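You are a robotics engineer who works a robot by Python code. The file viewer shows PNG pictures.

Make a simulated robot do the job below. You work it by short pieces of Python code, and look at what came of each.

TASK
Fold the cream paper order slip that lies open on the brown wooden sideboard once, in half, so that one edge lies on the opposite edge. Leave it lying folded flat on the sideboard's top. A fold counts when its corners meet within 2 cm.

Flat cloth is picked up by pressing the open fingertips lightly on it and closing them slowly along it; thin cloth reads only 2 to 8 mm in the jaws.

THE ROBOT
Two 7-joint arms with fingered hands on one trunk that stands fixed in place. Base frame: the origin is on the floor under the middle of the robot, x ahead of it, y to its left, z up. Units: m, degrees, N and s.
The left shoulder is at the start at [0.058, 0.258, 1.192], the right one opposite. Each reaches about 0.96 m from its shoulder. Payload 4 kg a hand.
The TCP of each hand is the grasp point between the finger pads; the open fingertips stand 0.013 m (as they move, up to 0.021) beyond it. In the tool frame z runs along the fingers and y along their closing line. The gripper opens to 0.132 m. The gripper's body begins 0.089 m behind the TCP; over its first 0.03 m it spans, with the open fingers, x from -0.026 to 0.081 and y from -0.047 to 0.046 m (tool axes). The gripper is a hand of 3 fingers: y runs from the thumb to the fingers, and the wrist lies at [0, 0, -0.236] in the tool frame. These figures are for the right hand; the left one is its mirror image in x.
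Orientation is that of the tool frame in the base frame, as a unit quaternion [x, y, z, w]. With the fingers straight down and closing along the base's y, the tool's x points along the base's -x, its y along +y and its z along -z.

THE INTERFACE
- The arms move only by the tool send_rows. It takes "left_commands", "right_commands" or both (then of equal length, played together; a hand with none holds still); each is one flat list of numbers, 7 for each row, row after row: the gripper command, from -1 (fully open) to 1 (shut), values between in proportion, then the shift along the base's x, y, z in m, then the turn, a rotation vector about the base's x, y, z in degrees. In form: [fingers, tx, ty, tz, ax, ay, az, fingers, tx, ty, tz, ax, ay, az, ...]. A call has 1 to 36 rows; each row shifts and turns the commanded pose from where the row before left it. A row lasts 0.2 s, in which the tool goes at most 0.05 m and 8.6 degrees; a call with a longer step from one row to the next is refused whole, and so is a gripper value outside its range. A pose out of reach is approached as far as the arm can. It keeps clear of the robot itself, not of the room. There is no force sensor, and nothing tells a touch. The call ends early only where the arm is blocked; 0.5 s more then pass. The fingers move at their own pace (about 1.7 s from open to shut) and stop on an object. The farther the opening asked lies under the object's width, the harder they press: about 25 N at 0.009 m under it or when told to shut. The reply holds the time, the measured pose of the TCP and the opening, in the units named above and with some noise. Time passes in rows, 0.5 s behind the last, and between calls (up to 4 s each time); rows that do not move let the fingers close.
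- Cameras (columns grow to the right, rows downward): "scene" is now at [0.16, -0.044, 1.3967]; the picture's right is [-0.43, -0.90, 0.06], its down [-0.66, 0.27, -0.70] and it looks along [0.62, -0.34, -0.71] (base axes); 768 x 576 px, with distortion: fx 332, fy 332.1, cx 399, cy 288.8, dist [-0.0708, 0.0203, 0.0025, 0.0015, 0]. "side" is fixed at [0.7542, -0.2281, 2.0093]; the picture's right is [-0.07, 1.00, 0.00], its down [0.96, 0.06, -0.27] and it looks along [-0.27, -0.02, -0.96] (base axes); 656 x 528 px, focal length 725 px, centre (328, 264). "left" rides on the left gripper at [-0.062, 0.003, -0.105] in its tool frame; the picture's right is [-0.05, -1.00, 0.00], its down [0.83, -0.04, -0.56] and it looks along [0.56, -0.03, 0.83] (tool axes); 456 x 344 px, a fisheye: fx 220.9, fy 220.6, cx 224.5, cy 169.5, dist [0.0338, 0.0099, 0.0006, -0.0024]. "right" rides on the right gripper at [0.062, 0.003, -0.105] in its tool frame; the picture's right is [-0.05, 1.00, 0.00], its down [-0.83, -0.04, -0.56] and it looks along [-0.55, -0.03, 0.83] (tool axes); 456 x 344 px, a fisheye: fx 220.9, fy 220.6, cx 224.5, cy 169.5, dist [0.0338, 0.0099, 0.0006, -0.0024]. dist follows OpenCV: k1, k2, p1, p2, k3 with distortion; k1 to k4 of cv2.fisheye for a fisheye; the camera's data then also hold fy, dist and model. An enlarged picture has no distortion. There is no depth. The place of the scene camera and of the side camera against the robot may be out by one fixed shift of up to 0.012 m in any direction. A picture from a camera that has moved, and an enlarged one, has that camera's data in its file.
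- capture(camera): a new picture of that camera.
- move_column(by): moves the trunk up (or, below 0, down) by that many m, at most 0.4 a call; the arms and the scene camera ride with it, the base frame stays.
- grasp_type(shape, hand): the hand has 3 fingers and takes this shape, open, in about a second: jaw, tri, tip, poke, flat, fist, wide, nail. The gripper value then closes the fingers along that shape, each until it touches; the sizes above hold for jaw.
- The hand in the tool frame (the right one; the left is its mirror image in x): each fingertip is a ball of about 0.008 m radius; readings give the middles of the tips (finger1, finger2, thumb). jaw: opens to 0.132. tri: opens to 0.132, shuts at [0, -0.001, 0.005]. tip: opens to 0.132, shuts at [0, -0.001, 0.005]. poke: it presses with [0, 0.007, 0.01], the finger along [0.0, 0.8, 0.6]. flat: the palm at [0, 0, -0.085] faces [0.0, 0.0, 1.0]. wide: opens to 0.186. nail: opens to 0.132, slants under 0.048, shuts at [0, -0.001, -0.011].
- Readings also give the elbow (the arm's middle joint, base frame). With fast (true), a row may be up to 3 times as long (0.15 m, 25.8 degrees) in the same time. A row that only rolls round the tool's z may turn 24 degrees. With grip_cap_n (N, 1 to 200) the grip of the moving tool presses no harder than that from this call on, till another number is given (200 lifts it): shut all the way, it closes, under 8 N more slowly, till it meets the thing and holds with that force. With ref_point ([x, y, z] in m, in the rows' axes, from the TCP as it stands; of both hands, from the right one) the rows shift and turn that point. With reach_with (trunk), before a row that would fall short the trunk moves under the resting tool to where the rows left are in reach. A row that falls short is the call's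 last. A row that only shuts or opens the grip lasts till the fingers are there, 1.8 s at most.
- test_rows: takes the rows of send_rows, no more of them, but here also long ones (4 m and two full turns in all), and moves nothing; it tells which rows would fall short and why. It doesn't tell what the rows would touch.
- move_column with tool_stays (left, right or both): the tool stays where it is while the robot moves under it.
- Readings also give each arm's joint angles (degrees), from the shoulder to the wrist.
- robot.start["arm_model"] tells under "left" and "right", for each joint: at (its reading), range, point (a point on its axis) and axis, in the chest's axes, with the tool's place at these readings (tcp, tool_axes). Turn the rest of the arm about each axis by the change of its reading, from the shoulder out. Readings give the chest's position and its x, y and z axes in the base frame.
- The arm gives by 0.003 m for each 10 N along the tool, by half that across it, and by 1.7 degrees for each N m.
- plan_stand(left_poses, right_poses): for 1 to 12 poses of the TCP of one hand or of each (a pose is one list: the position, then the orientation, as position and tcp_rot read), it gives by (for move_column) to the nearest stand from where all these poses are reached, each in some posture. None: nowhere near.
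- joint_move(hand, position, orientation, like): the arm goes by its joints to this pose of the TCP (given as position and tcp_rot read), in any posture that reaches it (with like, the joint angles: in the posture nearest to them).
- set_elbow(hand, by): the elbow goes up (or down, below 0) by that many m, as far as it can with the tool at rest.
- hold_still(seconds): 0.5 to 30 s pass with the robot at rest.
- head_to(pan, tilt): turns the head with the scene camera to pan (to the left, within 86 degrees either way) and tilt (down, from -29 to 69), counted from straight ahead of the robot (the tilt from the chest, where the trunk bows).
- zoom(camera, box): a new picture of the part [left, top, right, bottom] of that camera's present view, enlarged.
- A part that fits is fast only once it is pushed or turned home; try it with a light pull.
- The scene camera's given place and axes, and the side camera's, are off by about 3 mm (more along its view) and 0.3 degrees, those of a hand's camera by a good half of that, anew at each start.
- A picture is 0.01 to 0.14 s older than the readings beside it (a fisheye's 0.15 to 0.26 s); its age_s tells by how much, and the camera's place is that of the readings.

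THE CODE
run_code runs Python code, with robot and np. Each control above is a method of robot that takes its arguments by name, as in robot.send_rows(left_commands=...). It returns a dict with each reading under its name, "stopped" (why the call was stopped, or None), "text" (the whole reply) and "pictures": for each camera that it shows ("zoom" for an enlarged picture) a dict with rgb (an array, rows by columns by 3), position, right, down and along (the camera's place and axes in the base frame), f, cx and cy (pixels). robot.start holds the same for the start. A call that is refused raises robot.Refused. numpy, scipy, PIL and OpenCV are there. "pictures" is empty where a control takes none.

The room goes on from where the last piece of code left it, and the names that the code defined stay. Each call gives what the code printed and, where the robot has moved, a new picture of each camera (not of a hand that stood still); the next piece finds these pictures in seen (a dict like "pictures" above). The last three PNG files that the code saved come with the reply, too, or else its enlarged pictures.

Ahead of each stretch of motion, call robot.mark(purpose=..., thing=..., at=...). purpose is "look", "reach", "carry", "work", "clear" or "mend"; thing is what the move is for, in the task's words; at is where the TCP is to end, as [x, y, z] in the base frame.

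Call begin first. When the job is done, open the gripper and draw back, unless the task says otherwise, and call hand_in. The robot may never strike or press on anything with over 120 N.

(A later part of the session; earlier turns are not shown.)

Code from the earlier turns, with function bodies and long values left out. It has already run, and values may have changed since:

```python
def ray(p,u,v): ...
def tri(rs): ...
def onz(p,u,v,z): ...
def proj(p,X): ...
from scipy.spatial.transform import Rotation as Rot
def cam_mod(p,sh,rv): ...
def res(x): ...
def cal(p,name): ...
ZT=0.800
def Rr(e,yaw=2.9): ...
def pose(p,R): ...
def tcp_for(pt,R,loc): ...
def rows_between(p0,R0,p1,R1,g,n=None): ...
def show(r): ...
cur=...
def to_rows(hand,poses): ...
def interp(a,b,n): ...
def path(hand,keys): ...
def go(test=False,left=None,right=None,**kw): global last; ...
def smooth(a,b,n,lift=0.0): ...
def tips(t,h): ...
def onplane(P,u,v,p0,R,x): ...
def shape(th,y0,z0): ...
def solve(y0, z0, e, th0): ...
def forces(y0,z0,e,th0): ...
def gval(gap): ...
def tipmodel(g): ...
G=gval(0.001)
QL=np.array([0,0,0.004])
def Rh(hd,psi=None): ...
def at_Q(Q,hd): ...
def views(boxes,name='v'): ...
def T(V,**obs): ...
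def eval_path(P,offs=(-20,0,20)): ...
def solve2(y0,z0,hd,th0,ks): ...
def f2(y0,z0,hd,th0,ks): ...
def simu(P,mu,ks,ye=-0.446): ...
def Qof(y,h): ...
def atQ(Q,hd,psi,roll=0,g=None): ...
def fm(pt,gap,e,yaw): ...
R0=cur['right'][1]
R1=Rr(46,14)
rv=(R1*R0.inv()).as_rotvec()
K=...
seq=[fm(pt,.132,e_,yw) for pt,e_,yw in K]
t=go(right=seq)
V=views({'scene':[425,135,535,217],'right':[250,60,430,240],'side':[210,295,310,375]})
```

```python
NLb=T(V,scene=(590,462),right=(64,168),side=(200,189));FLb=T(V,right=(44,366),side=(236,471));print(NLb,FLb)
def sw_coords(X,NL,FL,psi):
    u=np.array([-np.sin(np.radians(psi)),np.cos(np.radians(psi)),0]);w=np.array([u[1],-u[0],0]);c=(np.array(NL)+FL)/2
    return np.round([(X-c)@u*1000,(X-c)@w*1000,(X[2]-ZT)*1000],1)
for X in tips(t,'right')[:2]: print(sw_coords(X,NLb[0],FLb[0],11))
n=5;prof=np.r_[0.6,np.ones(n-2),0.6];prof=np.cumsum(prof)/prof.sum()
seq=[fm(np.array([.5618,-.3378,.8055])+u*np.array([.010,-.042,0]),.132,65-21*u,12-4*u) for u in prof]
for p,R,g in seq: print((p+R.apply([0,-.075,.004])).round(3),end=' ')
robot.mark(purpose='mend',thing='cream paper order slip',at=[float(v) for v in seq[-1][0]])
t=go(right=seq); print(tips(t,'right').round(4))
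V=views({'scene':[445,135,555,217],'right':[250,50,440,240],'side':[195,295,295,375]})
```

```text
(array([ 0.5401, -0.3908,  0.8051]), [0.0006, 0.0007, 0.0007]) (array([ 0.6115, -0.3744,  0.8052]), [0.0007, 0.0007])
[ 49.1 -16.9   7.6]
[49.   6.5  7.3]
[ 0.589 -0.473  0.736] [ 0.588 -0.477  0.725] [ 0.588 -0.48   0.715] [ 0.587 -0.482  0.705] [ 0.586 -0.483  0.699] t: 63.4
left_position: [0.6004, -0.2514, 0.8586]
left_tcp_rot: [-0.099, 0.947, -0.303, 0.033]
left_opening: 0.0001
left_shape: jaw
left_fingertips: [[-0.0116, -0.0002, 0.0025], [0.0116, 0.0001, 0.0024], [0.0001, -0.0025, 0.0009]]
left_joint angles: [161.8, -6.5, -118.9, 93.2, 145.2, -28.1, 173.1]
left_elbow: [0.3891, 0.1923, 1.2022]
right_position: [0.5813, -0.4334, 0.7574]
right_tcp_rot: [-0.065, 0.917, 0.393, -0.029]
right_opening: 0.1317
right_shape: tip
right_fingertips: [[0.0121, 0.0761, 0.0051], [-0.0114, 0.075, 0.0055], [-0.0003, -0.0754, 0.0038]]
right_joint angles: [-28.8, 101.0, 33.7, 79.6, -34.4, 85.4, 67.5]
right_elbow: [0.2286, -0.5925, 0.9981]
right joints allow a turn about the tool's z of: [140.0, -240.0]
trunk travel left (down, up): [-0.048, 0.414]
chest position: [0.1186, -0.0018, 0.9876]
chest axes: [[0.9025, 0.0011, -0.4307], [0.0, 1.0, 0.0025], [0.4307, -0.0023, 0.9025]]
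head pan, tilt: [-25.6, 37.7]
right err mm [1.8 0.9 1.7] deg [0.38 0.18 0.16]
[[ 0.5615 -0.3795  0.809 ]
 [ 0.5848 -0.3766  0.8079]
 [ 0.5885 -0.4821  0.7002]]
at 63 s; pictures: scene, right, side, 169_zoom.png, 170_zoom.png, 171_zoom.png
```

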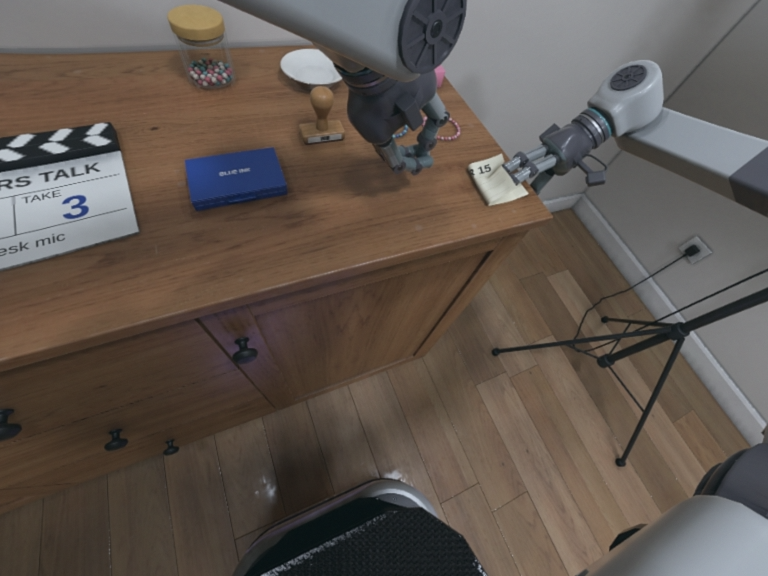

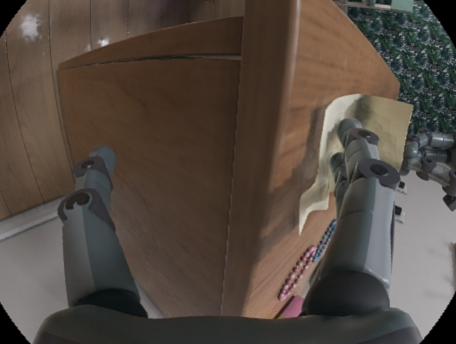

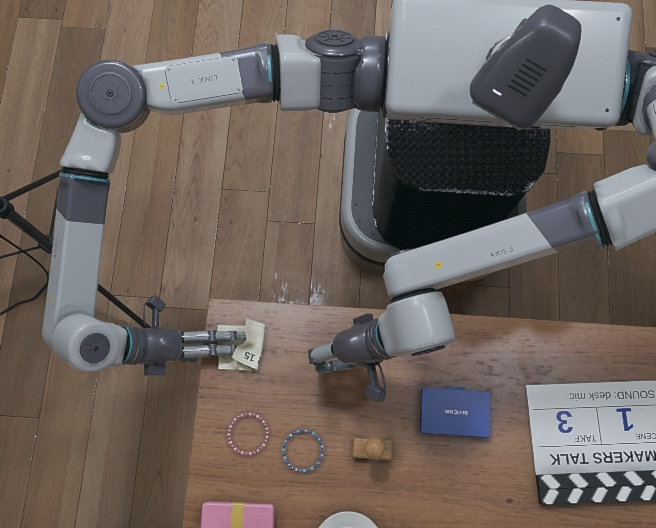

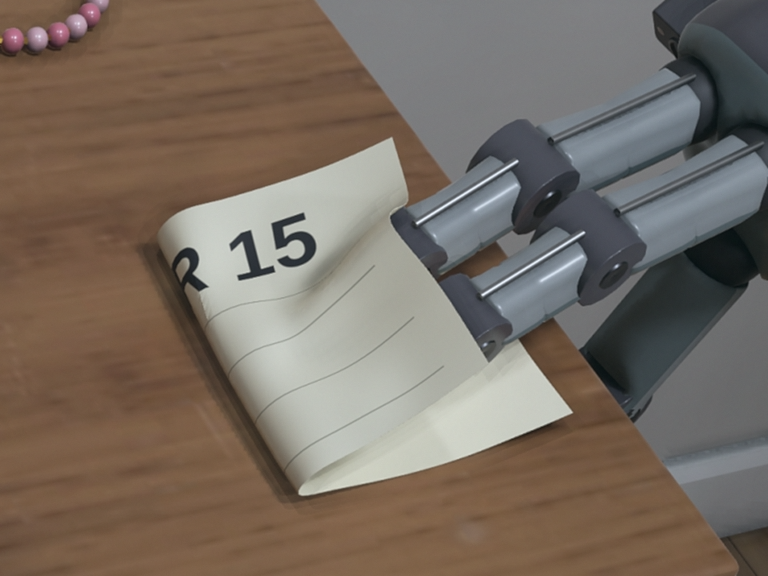

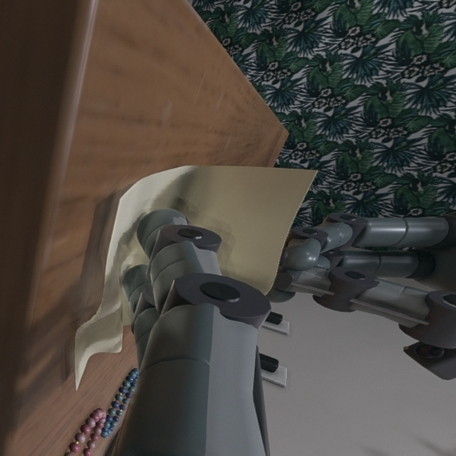

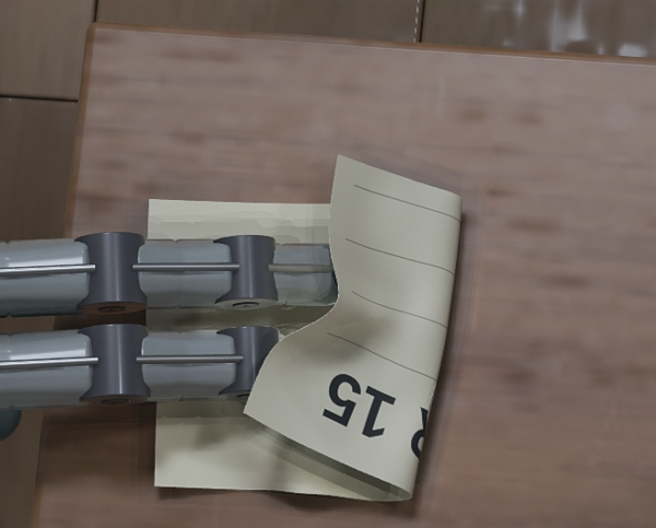

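```python
M=dict(NL=T(V,scene=(573,411),right=(120,199),side=(149,199)),FL=T(V,right=(77,391),side=(155,486)),
NR=T(V,side=(338,154),scene=(490,363),right=(319,171)),FR=T(V,side=(243,413),scene=(392,138)),
an=T(V,scene=(300,494),side=(461,196)),af=T(V,scene=(158,236),side=(411,497)),crest=T(V,scene=(390,215),side=(337,298)))
psi=np.degrees(np.arctan2(*(M['FL'][0]-M['NL'][0])[[1,0]]));print(psi)
for k,v in M.items(): print(k,v,sw_coords(v[0],M['NL'][0],M['FL'][0],4))
for X in tips(t,'right')[:2]: print(sw_coords(X,M['NL'][0],M['FL'][0],4))
```

```text
7.744092355605729
NL (array([ 0.5451, -0.4288,  0.8055]), [0.0013, 0.001, 0.0009]) [ -2.4 -36.7   5.5]
FL (array([ 0.6179, -0.4189,  0.805 ]), [0.0003, 0.0003]) [ 2.4 36.7  5. ]
NR (array([ 0.5367, -0.3769,  0.8403]), [0.0006, 0.0009, 0.0006]) [ 50.  -41.4  40.3]
FR (array([ 0.6022, -0.3936,  0.8405]), [0.0004, 0.0004]) [28.7 22.8 40.5]
an (array([ 0.5391, -0.3483,  0.807 ]), [0.0001, 0.0001]) [ 78.3 -37.    7. ]
af (array([ 0.6162, -0.3541,  0.8079]), [0.0004, 0.0004]) [67.2 39.5  7.9]
crest (array([ 0.5739, -0.3719,  0.8475]), [0.0002, 0.0002]) [52.4 -4.  47.5]
[ 45.6 -16.9   9. ]
[46.9  6.6  7.9]
at 63 s; pictures: none, as the robot has not moved
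```

```python
cB=np.array([0.5815,-0.4239,ZT]);uB=np.array([-0.0698,0.9976,0]);wB=np.array([0.9976,0.0698,0])
def B(s_,w_,z_): return cB+uB*s_/1000+wB*w_/1000+np.array([0,0,z_/1000])
def lq(Q,el,yaw,g): R=Rr(180-el,yaw); return (Q-R.apply(QL),R,g)
a0=lq(B(53,-4.5,70),63,-10,gval(.022))
Lp=smooth(cur['left'],a0,6,lift=0.008)
Lp=[(p,R,gval(.022) if i>0 else gval(.012)) for i,(p,R,g) in enumerate(Lp)]
Lp+=[lq(B(51,-4.5,57),63,-10,gval(.022)),lq(B(51,-4.5,45),63,-10,gval(.018)),lq(B(51,-4.5,37),63,-10,gval(.018))]
pull=[lq(B(s_,w_,z_),el,yw,G) for s_,w_,z_,el,yw in [(50,-4,39,63,-8),(48.5,-2.5,43,62,-3),(46.5,-1,47,61,2),(44.5,.5,50.5,60,6),(43,1.5,53,60,8)]]
tt=go(test=True,left=Lp+pull)
robot.mark(purpose='reach',thing='cream paper order slip',at=[float(v) for v in Lp[-1][0]])
t=go(left=Lp); 
for X in tips(t,'left'): print(sw_coords(X,M['NL'][0],M['FL'][0],4))
V=views({'scene':[445,125,555,207],'right':[270,50,440,220],'left':[150,70,320,240]})
```

```text
left hand would fall short: row 4, 6, 11, 12, 13 (row 4: the arm would meet the robot's body; short by 0.015 m and 3.0 degrees; no clear posture reaches the last pose from here; it does with the tool turned by [-15.0, -2.0, 0.0] degrees about the base axes; with reach_with the robot looks for a place from which the rows are in reach)
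left fingertips at the last pose, as now bent (base frame): [[0.591, -0.378, 0.854], [0.567, -0.382, 0.854], [0.579, -0.381, 0.857]]
t: 65.3
left_position: [0.5838, -0.3184, 0.8764]
left_tcp_rot: [0.006, 0.964, -0.265, 0.002]
left_opening: 0.0216
left_shape: jaw
left_fingertips: [[-0.0125, 0.0192, 0.0054], [0.0126, 0.0174, 0.0046], [0.0005, -0.0199, 0.0051]]
left_joint angles: [150.7, -14.3, -107.7, 74.1, 139.5, -47.4, 163.5]
left_elbow: [0.416, 0.1439, 1.1528]
left hand out of reach, approached as far as the arm can: row 4 (row 4: the arm would meet the robot's body; short by 0.015 m and 3.0 degrees)
right_position: [0.5819, -0.4345, 0.7571]
right_tcp_rot: [-0.065, 0.916, 0.395, -0.028]
right_opening: 0.1316
right_shape: tip
right_fingertips: [[0.0118, 0.0728, 0.0052], [-0.0114, 0.074, 0.0054], [-0.0003, -0.0754, 0.0038]]
right_joint angles: [-32.0, 100.8, 37.2, 79.1, -34.8, 85.7, 67.7]
right_elbow: [0.2301, -0.5887, 0.9941]
left joints allow a turn about the tool's z of: [350.0, 0.0]
trunk travel left (down, up): [-0.048, 0.414]
chest position: [0.117, -0.0033, 0.9872]
chest axes: [[0.9036, 0.0012, -0.4284], [0.0001, 1.0, 0.0028], [0.4284, -0.0026, 0.9036]]
head pan, tilt: [-25.6, 37.7]
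left err mm [10.  53.1 35.8] deg [-3.76 -0.06  9.38]
[117.7  23.3  62. ]
[118.6  -1.8  63.5]
[85.4  7.5 82.2]
at 65 s; pictures: scene, left, side, 175_zoom.png, 176_zoom.png, 177_zoom.png
```

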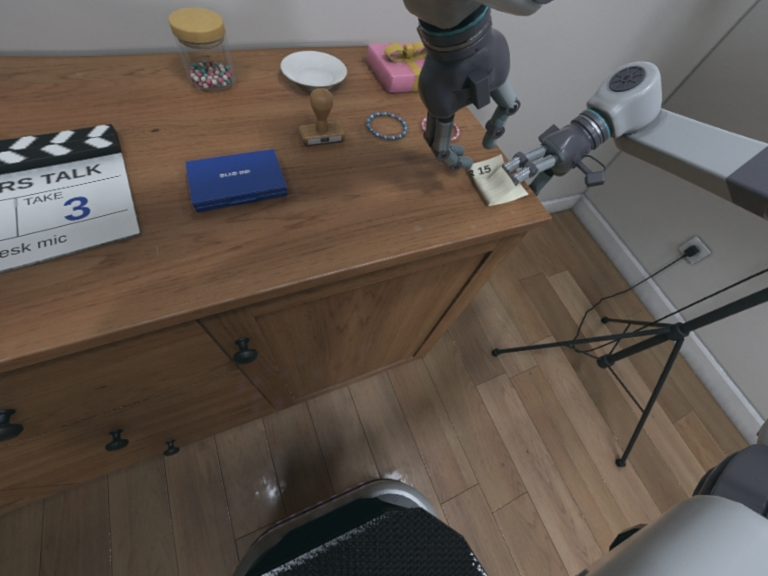

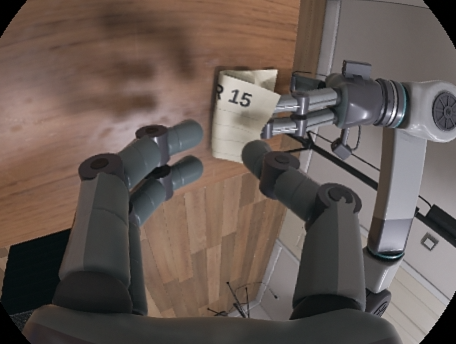

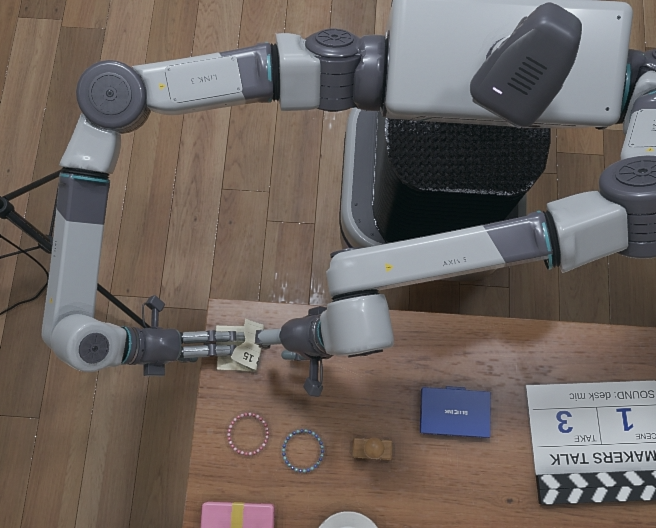

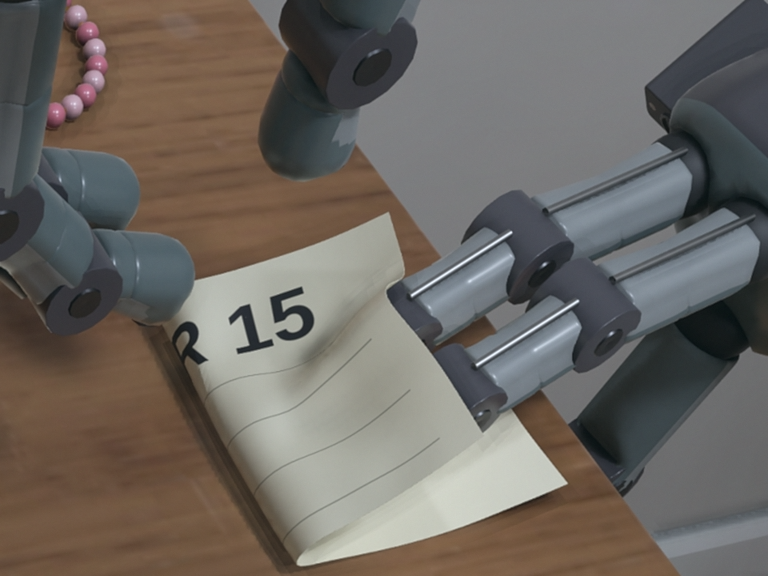

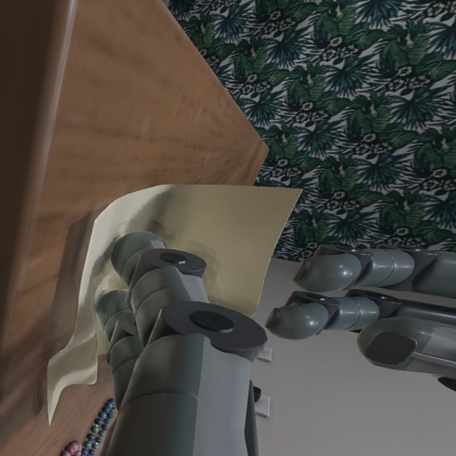

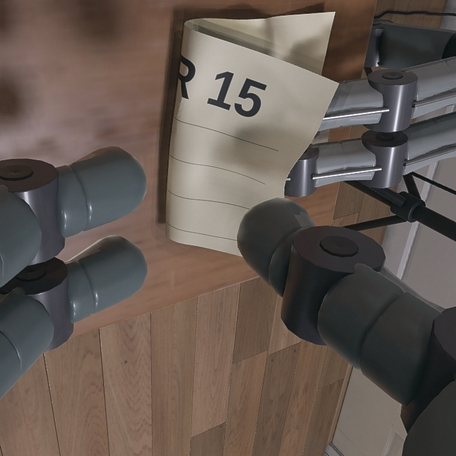

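```python
tt=robot.test_rows(left_commands=[gval(.022),0,0,0,0,0,0]); print(tt['text']); print(tips(t,'left').round(4))
cur['left']=[np.array(t['left_position']),Rot.from_quat(t['left_tcp_rot']),gval(.022)]
def plan(el,y0,y1):
    a0=lq(B(55,-4.5,70),el,y0,gval(.022))
    Lp=interp(tuple(cur['left']),a0,3)
    Lp+=[lq(B(51,-4.5,57),el,y0,gval(.022)),lq(B(51,-4.5,45),el,y0,gval(.018)),lq(B(51,-4.5,37),el,y0,gval(.018))]
    pull=[lq(B(s_,w_,z_),el,y0+(y1-y0)*f,G) for s_,w_,z_,f in [(50,-4,39,.1),(48.5,-2.5,43,.35),(46.5,-1,47,.6),(44.5,.5,50.5,.85),(43,1.5,53,1)]]
    return Lp,pull
for el,y0,y1 in [(58,-10,6),(54,-10,6),(50,-10,6),(46,-10,6),(54,-4,8),(50,-4,8)]:
    Lp,pull=plan(el,y0,y1);print(el,y0,y1);tt=go(test=True,left=Lp+pull)
```

```text
every row is in reach
left fingertips at the last pose, as now bent (base frame): [[0.596, -0.306, 0.861], [0.572, -0.306, 0.862], [0.584, -0.339, 0.882]]
[[ 0.5965 -0.3048  0.862 ]
 [ 0.5714 -0.3057  0.8635]
 [ 0.5831 -0.3381  0.8822]]
58 -10 6
left hand would fall short: row 2, 9, 10 (row 2: the arm would meet the robot's body; short by 0.009 m and 2.0 degrees; no clear posture reaches the last pose from here; it does with the tool turned by [-15.0, -2.0, 0.0] degrees about the base axes; with reach_with the robot looks for a place from which the rows are in reach)
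left fingertips at the last pose, as now bent (base frame): [[0.591, -0.365, 0.841], [0.567, -0.369, 0.841], [0.582, -0.399, 0.862]]
54 -10 6
left hand would fall short: row 10 (row 10: the arm would meet the robot's body; short by 0.004 m and 4.0 degrees; another posture of the arm reaches the last pose; with reach_with the robot looks for a place from which the rows are in reach)
left fingertips at the last pose, as now bent (base frame): [[0.591, -0.366, 0.84], [0.567, -0.369, 0.84], [0.582, -0.398, 0.863]]
50 -10 6
left hand would fall short: row 9, 10 (row 9: the arm would meet the robot's body; short by 0.005 m and 4.0 degrees; another posture of the arm reaches the last pose; with reach_with the robot looks for a place from which the rows are in reach)
left fingertips at the last pose, as now bent (base frame): [[0.591, -0.367, 0.839], [0.567, -0.37, 0.84], [0.582, -0.397, 0.865]]
46 -10 6
left hand would fall short: row 10 (row 10: the arm would meet the robot's body; short by 0.003 m and 3.0 degrees; another posture of the arm reaches the last pose; with reach_with the robot looks for a place from which the rows are in reach)
left fingertips at the last pose, as now bent (base frame): [[0.591, -0.368, 0.838], [0.567, -0.371, 0.839], [0.582, -0.396, 0.866]]
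54 -4 8
left hand would fall short: row 9, 10 (row 9: the arm would meet the robot's body; short by 0.004 m and 3.0 degrees; another posture of the arm reaches the last pose; with reach_with the robot looks for a place from which the rows are in reach)
left fingertips at the last pose, as now bent (base frame): [[0.59, -0.366, 0.84], [0.567, -0.37, 0.84], [0.583, -0.398, 0.863]]
50 -4 8
left hand would fall short: row 9, 10 (row 9: the arm would meet the robot's body; short by 0.005 m and 3.0 degrees; another posture of the arm reaches the last pose; with reach_with the robot looks for a place from which the rows are in reach)
left fingertips at the last pose, as now bent (base frame): [[0.59, -0.367, 0.839], [0.567, -0.371, 0.84], [0.582, -0.397, 0.865]]
at 65 s; pictures: scene, side
```

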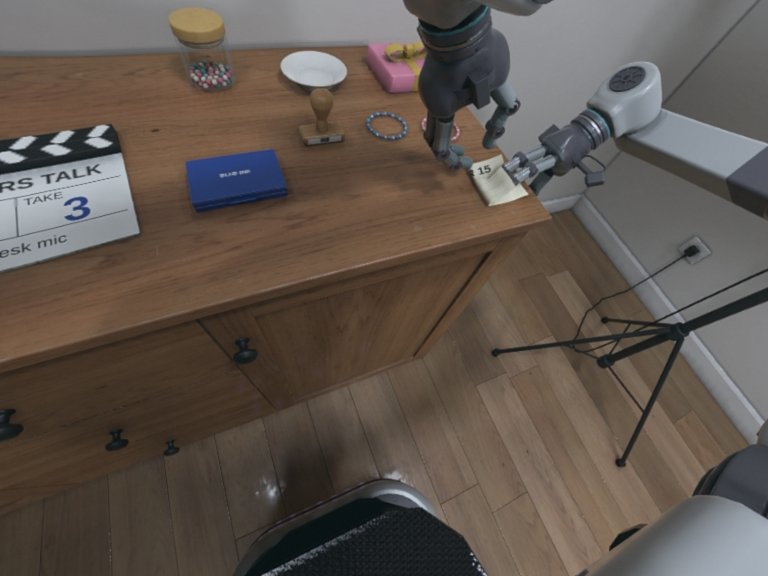

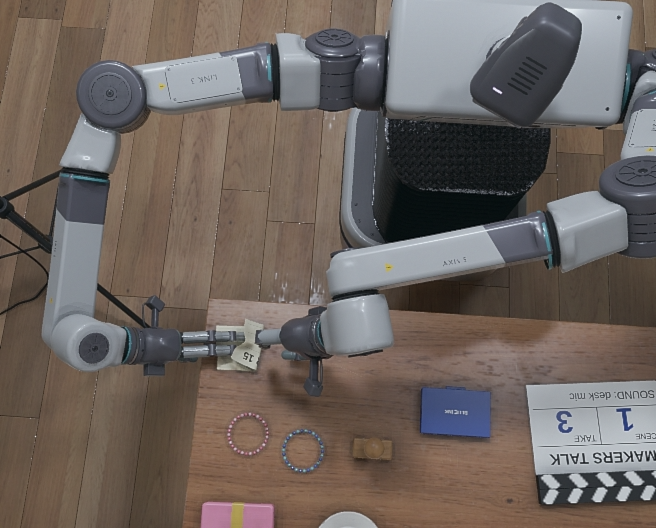

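```python
Lp,pull=plan(54,-11,0)
tt=go(test=True,left=Lp+pull)
if 'every row' in tt['text']:
    robot.mark(purpose='reach',thing='cream paper order slip',at=[float(v) for v in Lp[-1][0]])
    t=go(left=Lp,right=[(cur['right'][0]+[0,0,-.001],cur['right'][1],-1)])
    for X in tips(t,'left'): print(sw_coords(X,M['NL'][0],M['FL'][0],4))
    for X in tips(t,'right')[:2]: print(sw_coords(X,M['NL'][0],M['FL'][0],4))
    V=views({'scene':[445,125,555,207],'right':[270,50,440,220],'left':[150,70,320,240]})
```

```text
every row is in reach
left fingertips at the last pose, as now bent (base frame): [[0.592, -0.367, 0.84], [0.568, -0.368, 0.84], [0.58, -0.398, 0.863]]
t: 67.6
left_position: [0.5737, -0.372, 0.8394]
left_tcp_rot: [0.091, 0.947, -0.307, -0.029]
left_opening: 0.0184
left_shape: jaw
left_fingertips: [[-0.0116, 0.017, 0.0059], [0.0121, 0.0167, 0.0051], [-0.0003, -0.0183, 0.0039]]
left_joint angles: [126.8, -17.6, -90.6, 65.5, 114.0, -56.7, 158.6]
left_elbow: [0.4567, 0.1278, 1.0375]
right_position: [0.5807, -0.4352, 0.7578]
right_tcp_rot: [-0.065, 0.915, 0.396, -0.028]
right_opening: 0.1316
right_shape: tip
right_fingertips: [[0.0118, 0.0728, 0.0052], [-0.0114, 0.074, 0.0054], [-0.0003, -0.0754, 0.0038]]
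right_joint angles: [-32.8, 100.5, 38.0, 79.3, -34.9, 85.8, 67.8]
right_elbow: [0.2293, -0.591, 0.9936]
left joints allow a turn about the tool's z of: [330.0, -10.0]
right joints allow a turn about the tool's z of: [140.0, -240.0]
trunk travel left (down, up): [-0.048, 0.414]
chest position: [0.1183, -0.0038, 0.9884]
chest axes: [[0.904, 0.0013, -0.4276], [0.0, 1.0, 0.003], [0.4276, -0.0027, 0.904]]
head pan, tilt: [-25.6, 37.7]
left err mm [-0.2 -1.  -0.8] deg [ 0.07 -0.07  0.04]
right err mm [ 1.2 -0.9  3.1] deg [0.8  0.1  0.12]
[59.2  9.7 24.7]
[ 65.6 -13.1  25.5]
[35.7 -8.3 47. ]
[ 41.4 -17.2   7.3]
[44.   5.8  8.1]
at 68 s; pictures: scene, left, side, 189_zoom.png, 190_zoom.png, 191_zoom.png
```

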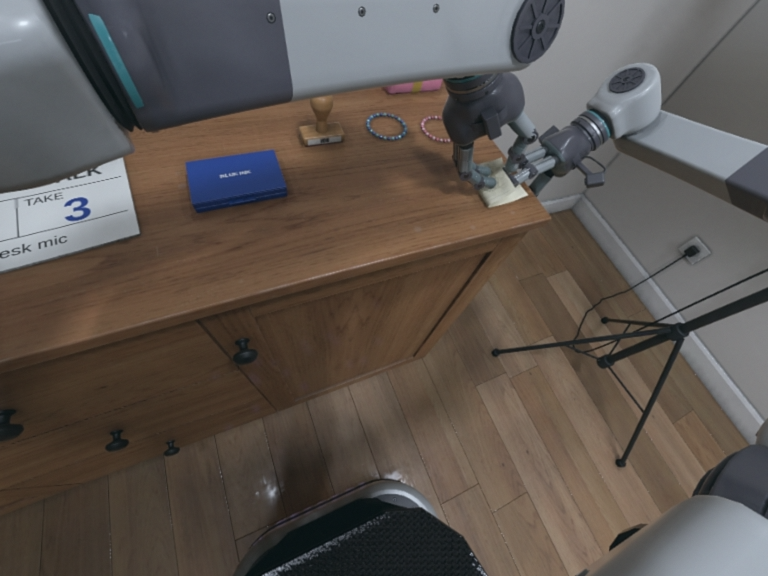

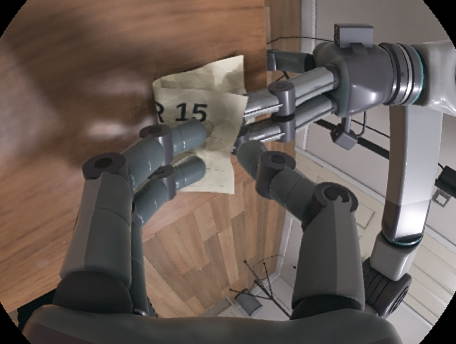

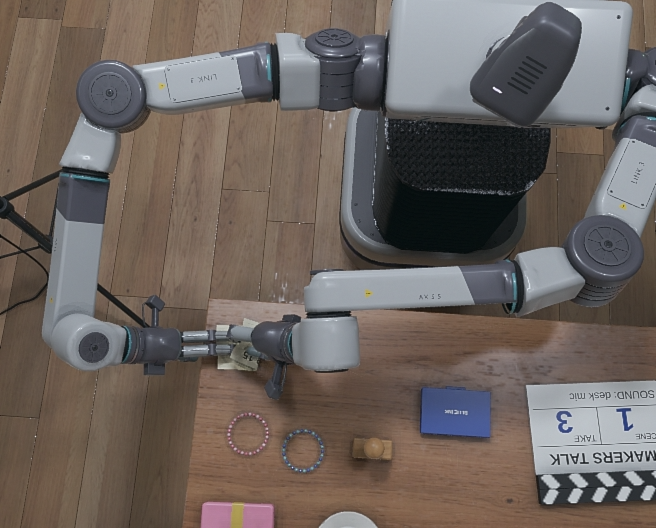

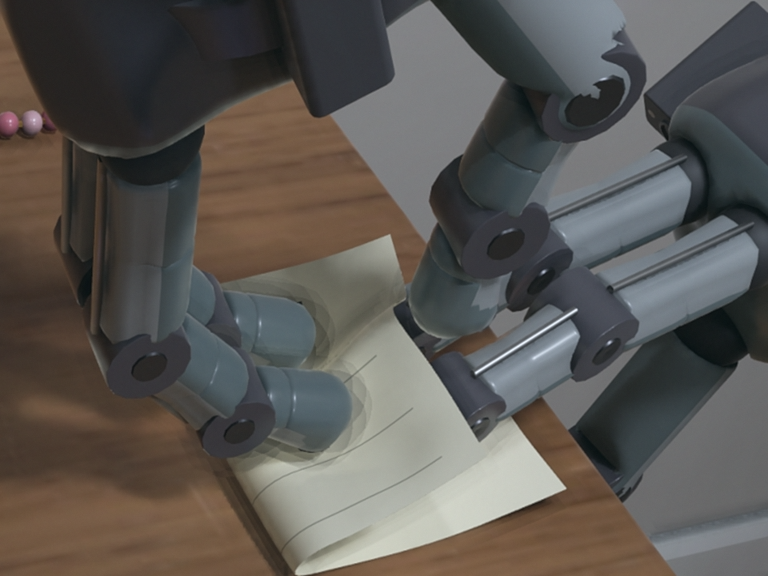

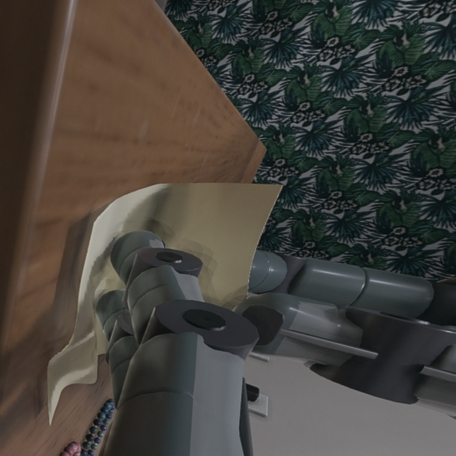

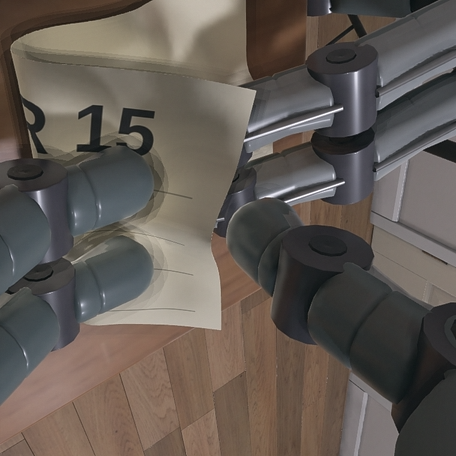

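```python
M2=dict(NL=T(V,scene=(567,489),right=(91,226)),NR=T(V,scene=(479,443),right=(283,185),left=(221,330)),FR=T(V,scene=(391,235),left=(255,88)),crest=T(V,scene=(393,308),left=(213,243)),an=T(V,scene=(297,573),right=(165,184)))
for k,v in M2.items(): print(k,v,sw_coords(v[0],M['NL'][0],M['FL'][0],4))
V2=views({'left':[200,100,290,190],'scene':[485,150,535,190],'right':[340,100,410,170]})
```

```text
NL (array([ 0.5461, -0.4323,  0.8055]), [0.0002, 0.0002]) [ -6.  -35.9   5.5]
NR (array([ 0.5374, -0.379 ,  0.8365]), [0.0025, 0.0014, 0.0016]) [ 47.8 -40.9  36.5]
FR (array([ 0.6011, -0.3964,  0.8353]), [0.0023, 0.0023]) [26.  21.5 35.3]
crest (array([ 0.5735, -0.3754,  0.8429]), [0.0019, 0.0019]) [48.9 -4.6 42.9]
an (array([ 0.5407, -0.3527,  0.8036]), [0.0001, 0.0001]) [ 73.8 -35.7   3.6]
at 68 s; pictures: 193_zoom.png, 194_zoom.png, 195_zoom.png
```

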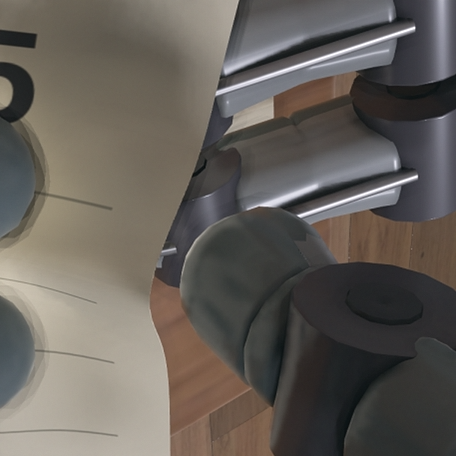

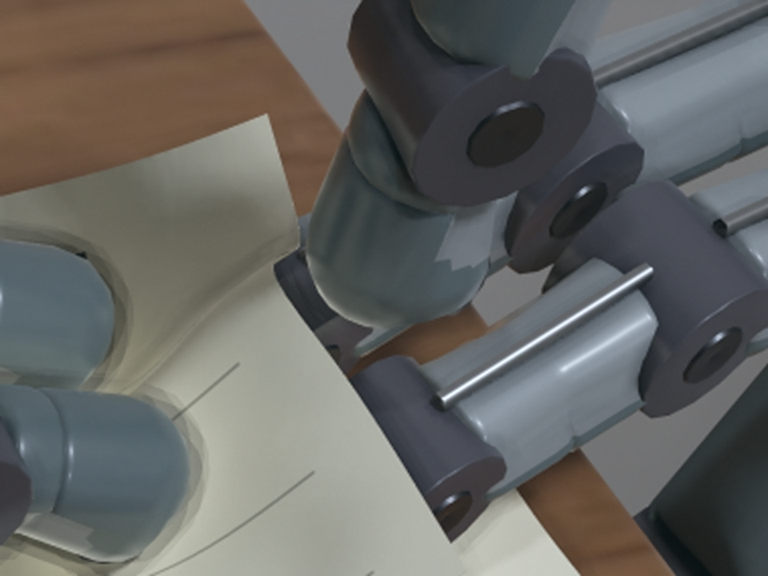

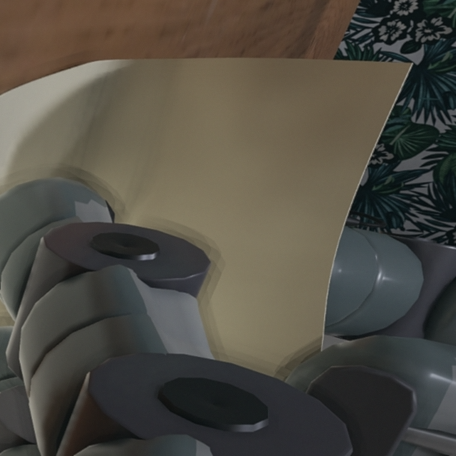

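```python
Lp=[lq(B(56,-3.5,36.5),54,-11,gval(.018)),lq(B(58,-3,34),54,-11,gval(.018)),lq(B(58,-3,32),54,-11,gval(.012)),lq(B(56.5,-3,31.5),54,-11,G),lq(B(55,-3,31.5),54,-11,G),lq(B(55,-3,31.5),54,-11,G)]
tt=go(test=True,left=Lp)
if 'every row' in tt['text']:
    robot.mark(purpose='reach',thing='cream paper order slip',at=[float(v) for v in Lp[-1][0]])
    t=go(left=Lp,grip_cap_n=3)
    for X in tips(t,'left'): print(sw_coords(X,M['NL'][0],M['FL'][0],4))
```

```text
every row is in reach
left fingertips at the last pose, as now bent (base frame): [[0.589, -0.36, 0.819], [0.566, -0.355, 0.819], [0.572, -0.385, 0.841]]
t: 69.3
left_position: [0.5748, -0.3689, 0.8328]
left_tcp_rot: [0.091, 0.947, -0.307, -0.029]
left_opening: 0.0151
left_shape: jaw
left_fingertips: [[-0.0123, 0.0141, 0.0049], [0.0118, 0.0141, 0.0045], [-0.0002, -0.0147, 0.0032]]
left_joint angles: [126.2, -16.9, -91.0, 66.5, 113.5, -56.2, 158.8]
left_elbow: [0.4595, 0.129, 1.0353]
right_position: [0.5807, -0.4349, 0.7577]
right_tcp_rot: [-0.065, 0.915, 0.396, -0.028]
right_opening: 0.1313
right_shape: tip
right_fingertips: [[0.0118, 0.0728, 0.0052], [-0.0114, 0.074, 0.0054], [-0.0003, -0.0754, 0.0038]]
right_joint angles: [-32.8, 100.5, 38.0, 79.3, -35.0, 85.7, 67.9]
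right_elbow: [0.2293, -0.591, 0.9936]
left joints allow a turn about the tool's z of: [330.0, -10.0]
trunk travel left (down, up): [-0.048, 0.414]
chest position: [0.1183, -0.0037, 0.9884]
chest axes: [[0.904, 0.0013, -0.4276], [0.0, 1.0, 0.0029], [0.4276, -0.0026, 0.904]]
head pan, tilt: [-25.6, 37.7]
left err mm [-0.3 -2.  -1.9] deg [ 0.07 -0.07  0.04]
[60.4 11.2 20.6]
[ 66.8 -12.   20.9]
[41.9 -6.2 38.8]
at 69 s; pictures: scene, left, side
```

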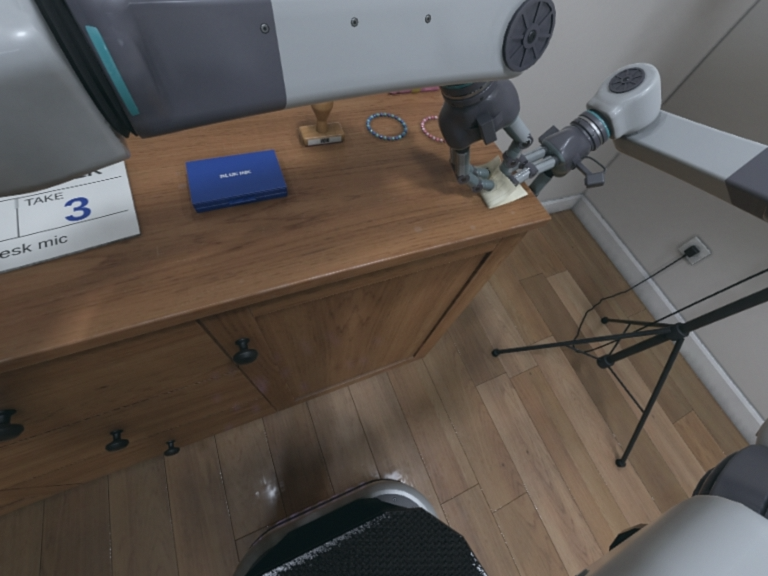

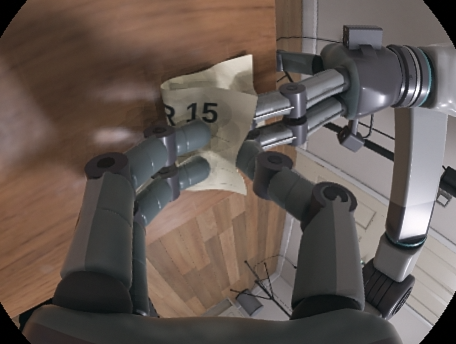

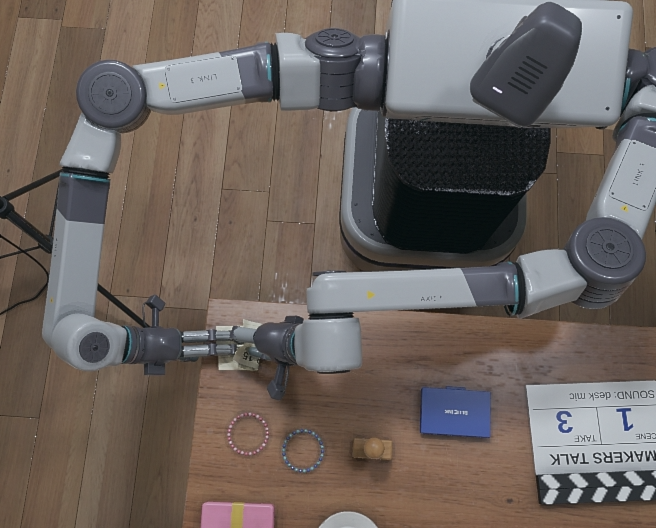

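```python
V=views({'scene':[455,135,545,202],'right':[290,60,440,210],'left':[140,50,310,220]})
```

```text
at 69 s; pictures: 199_zoom.png, 200_zoom.png, 201_zoom.png
```

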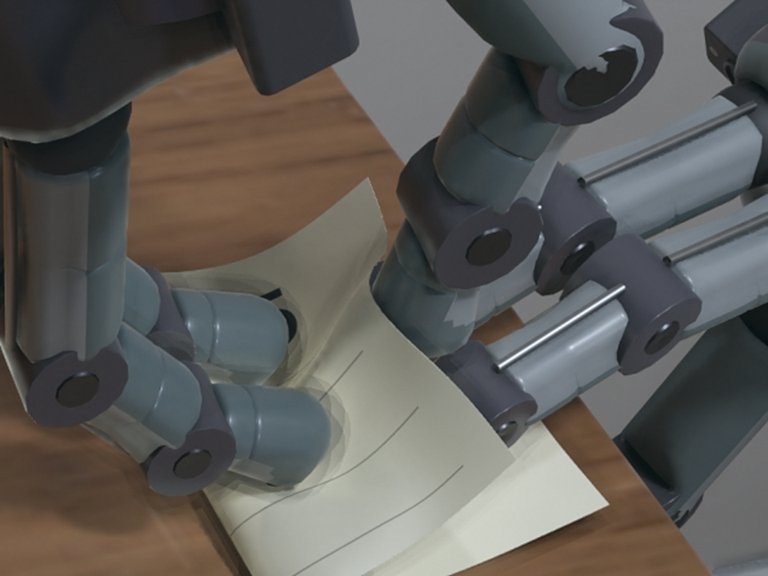

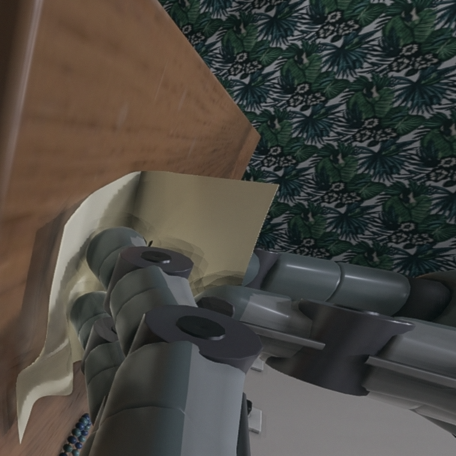

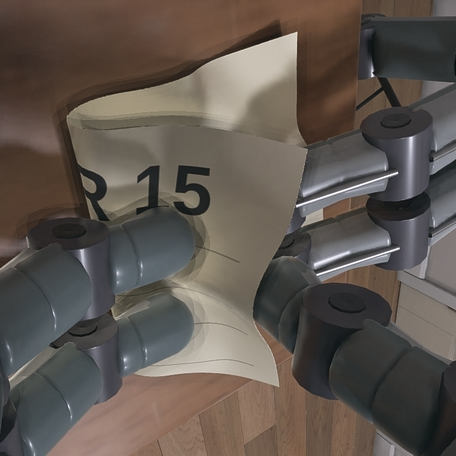

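```python
tt=robot.test_rows(left_commands=[G,0,0,0,0,0,0]); print(tt['text'])
Lp=[lq(B(56.5,-3,33.5),54,-11,G),lq(B(57.5,-3,35.5),54,-11,G),lq(B(57.5,-3,37),54,-11,G),lq(B(57.5,-3,37),54,-11,G)]
t=go(left=Lp)
for X in tips(t,'left'): print(sw_coords(X,M['NL'][0],M['FL'][0],4))
```

```text
every row is in reach
left fingertips at the last pose, as now bent (base frame): [[0.589, -0.362, 0.821], [0.565, -0.358, 0.821], [0.573, -0.381, 0.839]]
t: 70.6
left_position: [0.5746, -0.3657, 0.8388]
left_tcp_rot: [0.091, 0.947, -0.307, -0.029]
left_opening: 0.0094
left_shape: jaw
left_fingertips: [[-0.0116, 0.0114, 0.005], [0.0116, 0.0116, 0.0046], [0.0002, -0.0124, 0.0032]]
left_joint angles: [126.6, -16.3, -90.6, 67.3, 113.5, -56.4, 159.0]
left_elbow: [0.4607, 0.134, 1.0376]
right_position: [0.5807, -0.435, 0.7578]
right_tcp_rot: [-0.065, 0.915, 0.396, -0.028]
right_opening: 0.1317
right_shape: tip
right_fingertips: [[0.0118, 0.0728, 0.0052], [-0.0114, 0.074, 0.0054], [-0.0003, -0.0754, 0.0038]]
right_joint angles: [-32.8, 100.5, 38.0, 79.3, -34.9, 85.8, 67.8]
right_elbow: [0.2293, -0.591, 0.9936]
left joints allow a turn about the tool's z of: [330.0, -10.0]
trunk travel left (down, up): [-0.048, 0.414]
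chest position: [0.1183, -0.0037, 0.9884]
chest axes: [[0.904, 0.0012, -0.4276], [0.0, 1.0, 0.0029], [0.4276, -0.0026, 0.904]]
head pan, tilt: [-25.6, 37.7]
left err mm [-0.3 -1.3 -1.4] deg [ 0.07 -0.07  0.04]
[61.6 10.  28.1]
[ 68.  -12.3  28.3]
[47.  -6.1 43.5]
at 71 s; pictures: scene, left, side
```

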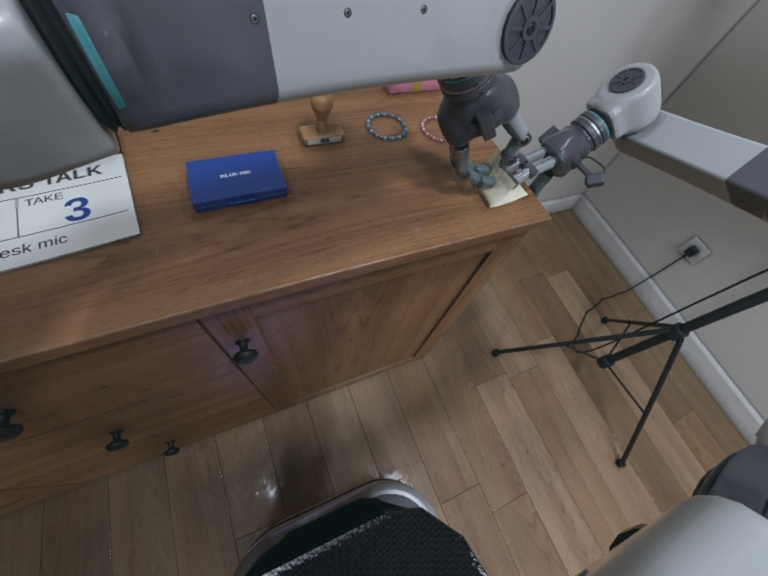

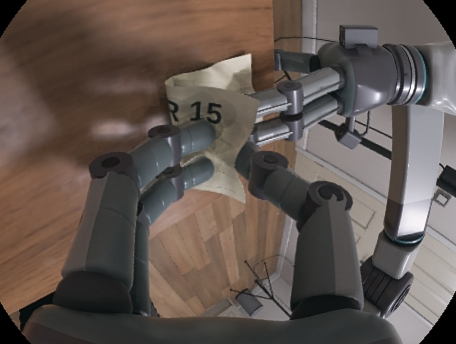

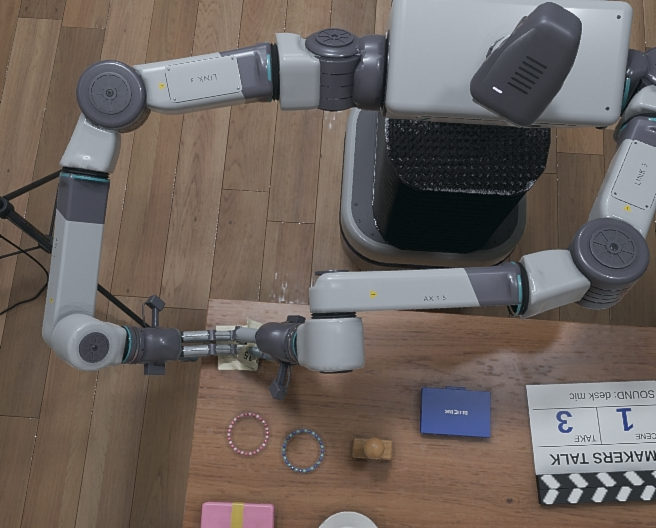

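```python
tt=robot.test_rows(left_commands=[G,0,0,0,0,0,0]); print(tt['text'])
V=views({'scene':[455,135,545,202],'right':[290,60,440,210],'left':[140,50,310,220]})
```

```text
every row is in reach
left fingertips at the last pose, as now bent (base frame): [[0.588, -0.362, 0.828], [0.565, -0.357, 0.828], [0.573, -0.377, 0.844]]
at 71 s; pictures: scene, side, 206_zoom.png, 207_zoom.png, 208_zoom.png
```

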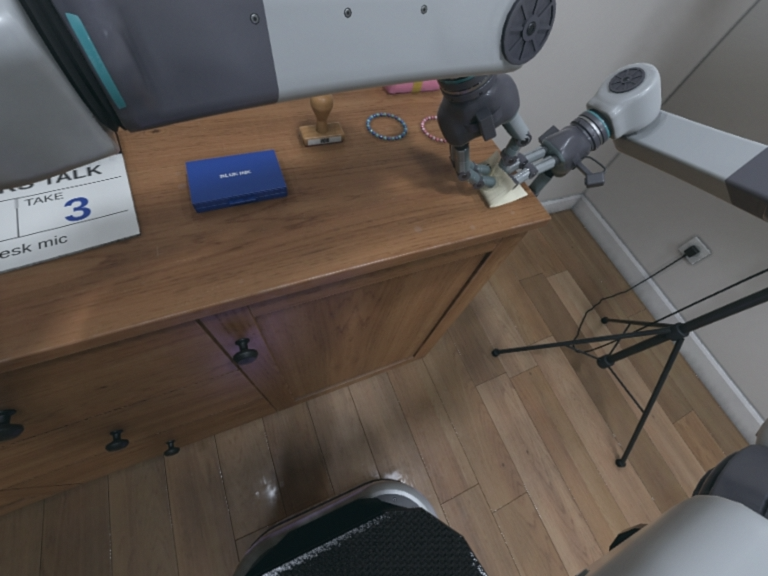

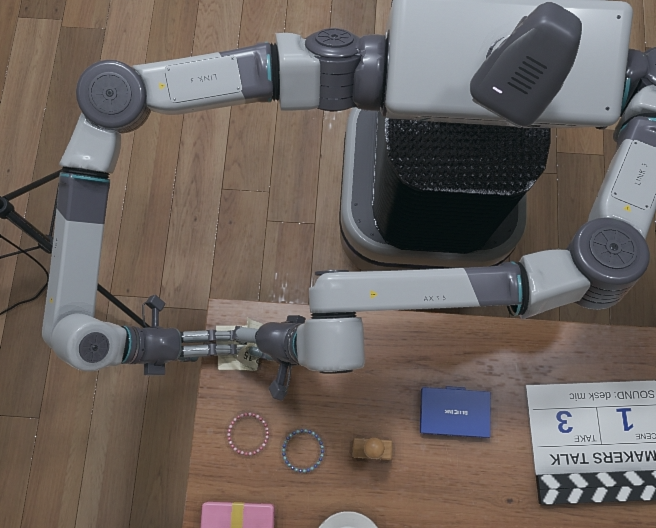

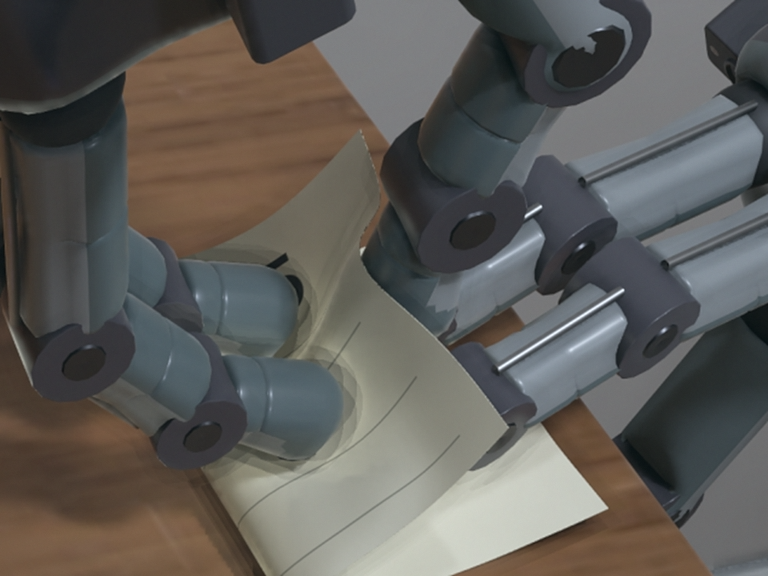

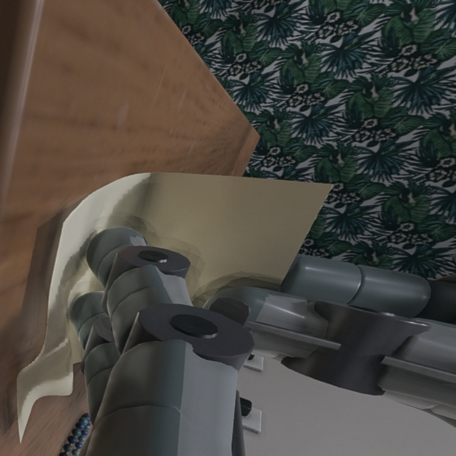

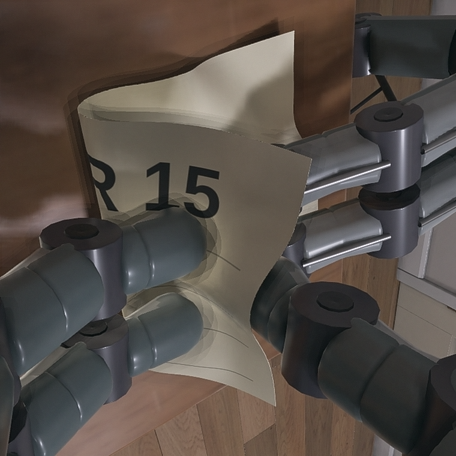

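```python
t=go(left=[lq(B(57,-3,36),54,-11,G)]*2)
t=robot.hold_still(seconds=1.5); print(t['left_opening'],t['left_fingertips'])
for X in tips(t,'left'): print(sw_coords(X,M['NL'][0],M['FL'][0],4))
V=views({'scene':[455,135,545,202],'right':[290,60,440,210],'left':[140,50,310,220]})
```

```text
t: 71.5
left_position: [0.5762, -0.3674, 0.8368]
left_tcp_rot: [0.091, 0.947, -0.307, -0.029]
left_opening: 0.0065
left_shape: jaw
left_fingertips: [[-0.0122, 0.0081, 0.0053], [0.0119, 0.0096, 0.0033], [0.0001, -0.0099, 0.0029]]
left_joint angles: [126.5, -16.5, -90.6, 67.0, 113.5, -56.5, 158.9]
left_elbow: [0.4612, 0.1326, 1.0386]
right_position: [0.5807, -0.435, 0.7578]
right_tcp_rot: [-0.065, 0.915, 0.396, -0.028]
right_opening: 0.1317
right_shape: tip
right_fingertips: [[0.0118, 0.0728, 0.0052], [-0.0114, 0.074, 0.0054], [-0.0003, -0.0754, 0.0038]]
right_joint angles: [-32.8, 100.5, 38.0, 79.3, -34.9, 85.8, 67.8]
right_elbow: [0.2293, -0.591, 0.9936]
left joints allow a turn about the tool's z of: [330.0, -10.0]
trunk travel left (down, up): [-0.048, 0.414]
chest position: [0.1183, -0.0037, 0.9884]
chest axes: [[0.904, 0.0012, -0.4276], [0.0, 1.0, 0.0029], [0.4276, -0.0026, 0.904]]
head pan, tilt: [-25.6, 37.7]
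left err mm [ 1.2 -2.5 -2.4] deg [ 0.07 -0.07  0.04]
0.0 [[-0.0123, 0.007, 0.0052], [0.0124, 0.0085, 0.0047], [0.0004, -0.0067, 0.0022]]
[56.5  9.  29.1]
[ 64.3 -14.4  28.6]
[50.7 -5.6 39.5]
at 73 s; pictures: scene, left, side, 212_zoom.png, 213_zoom.png, 214_zoom.png
```

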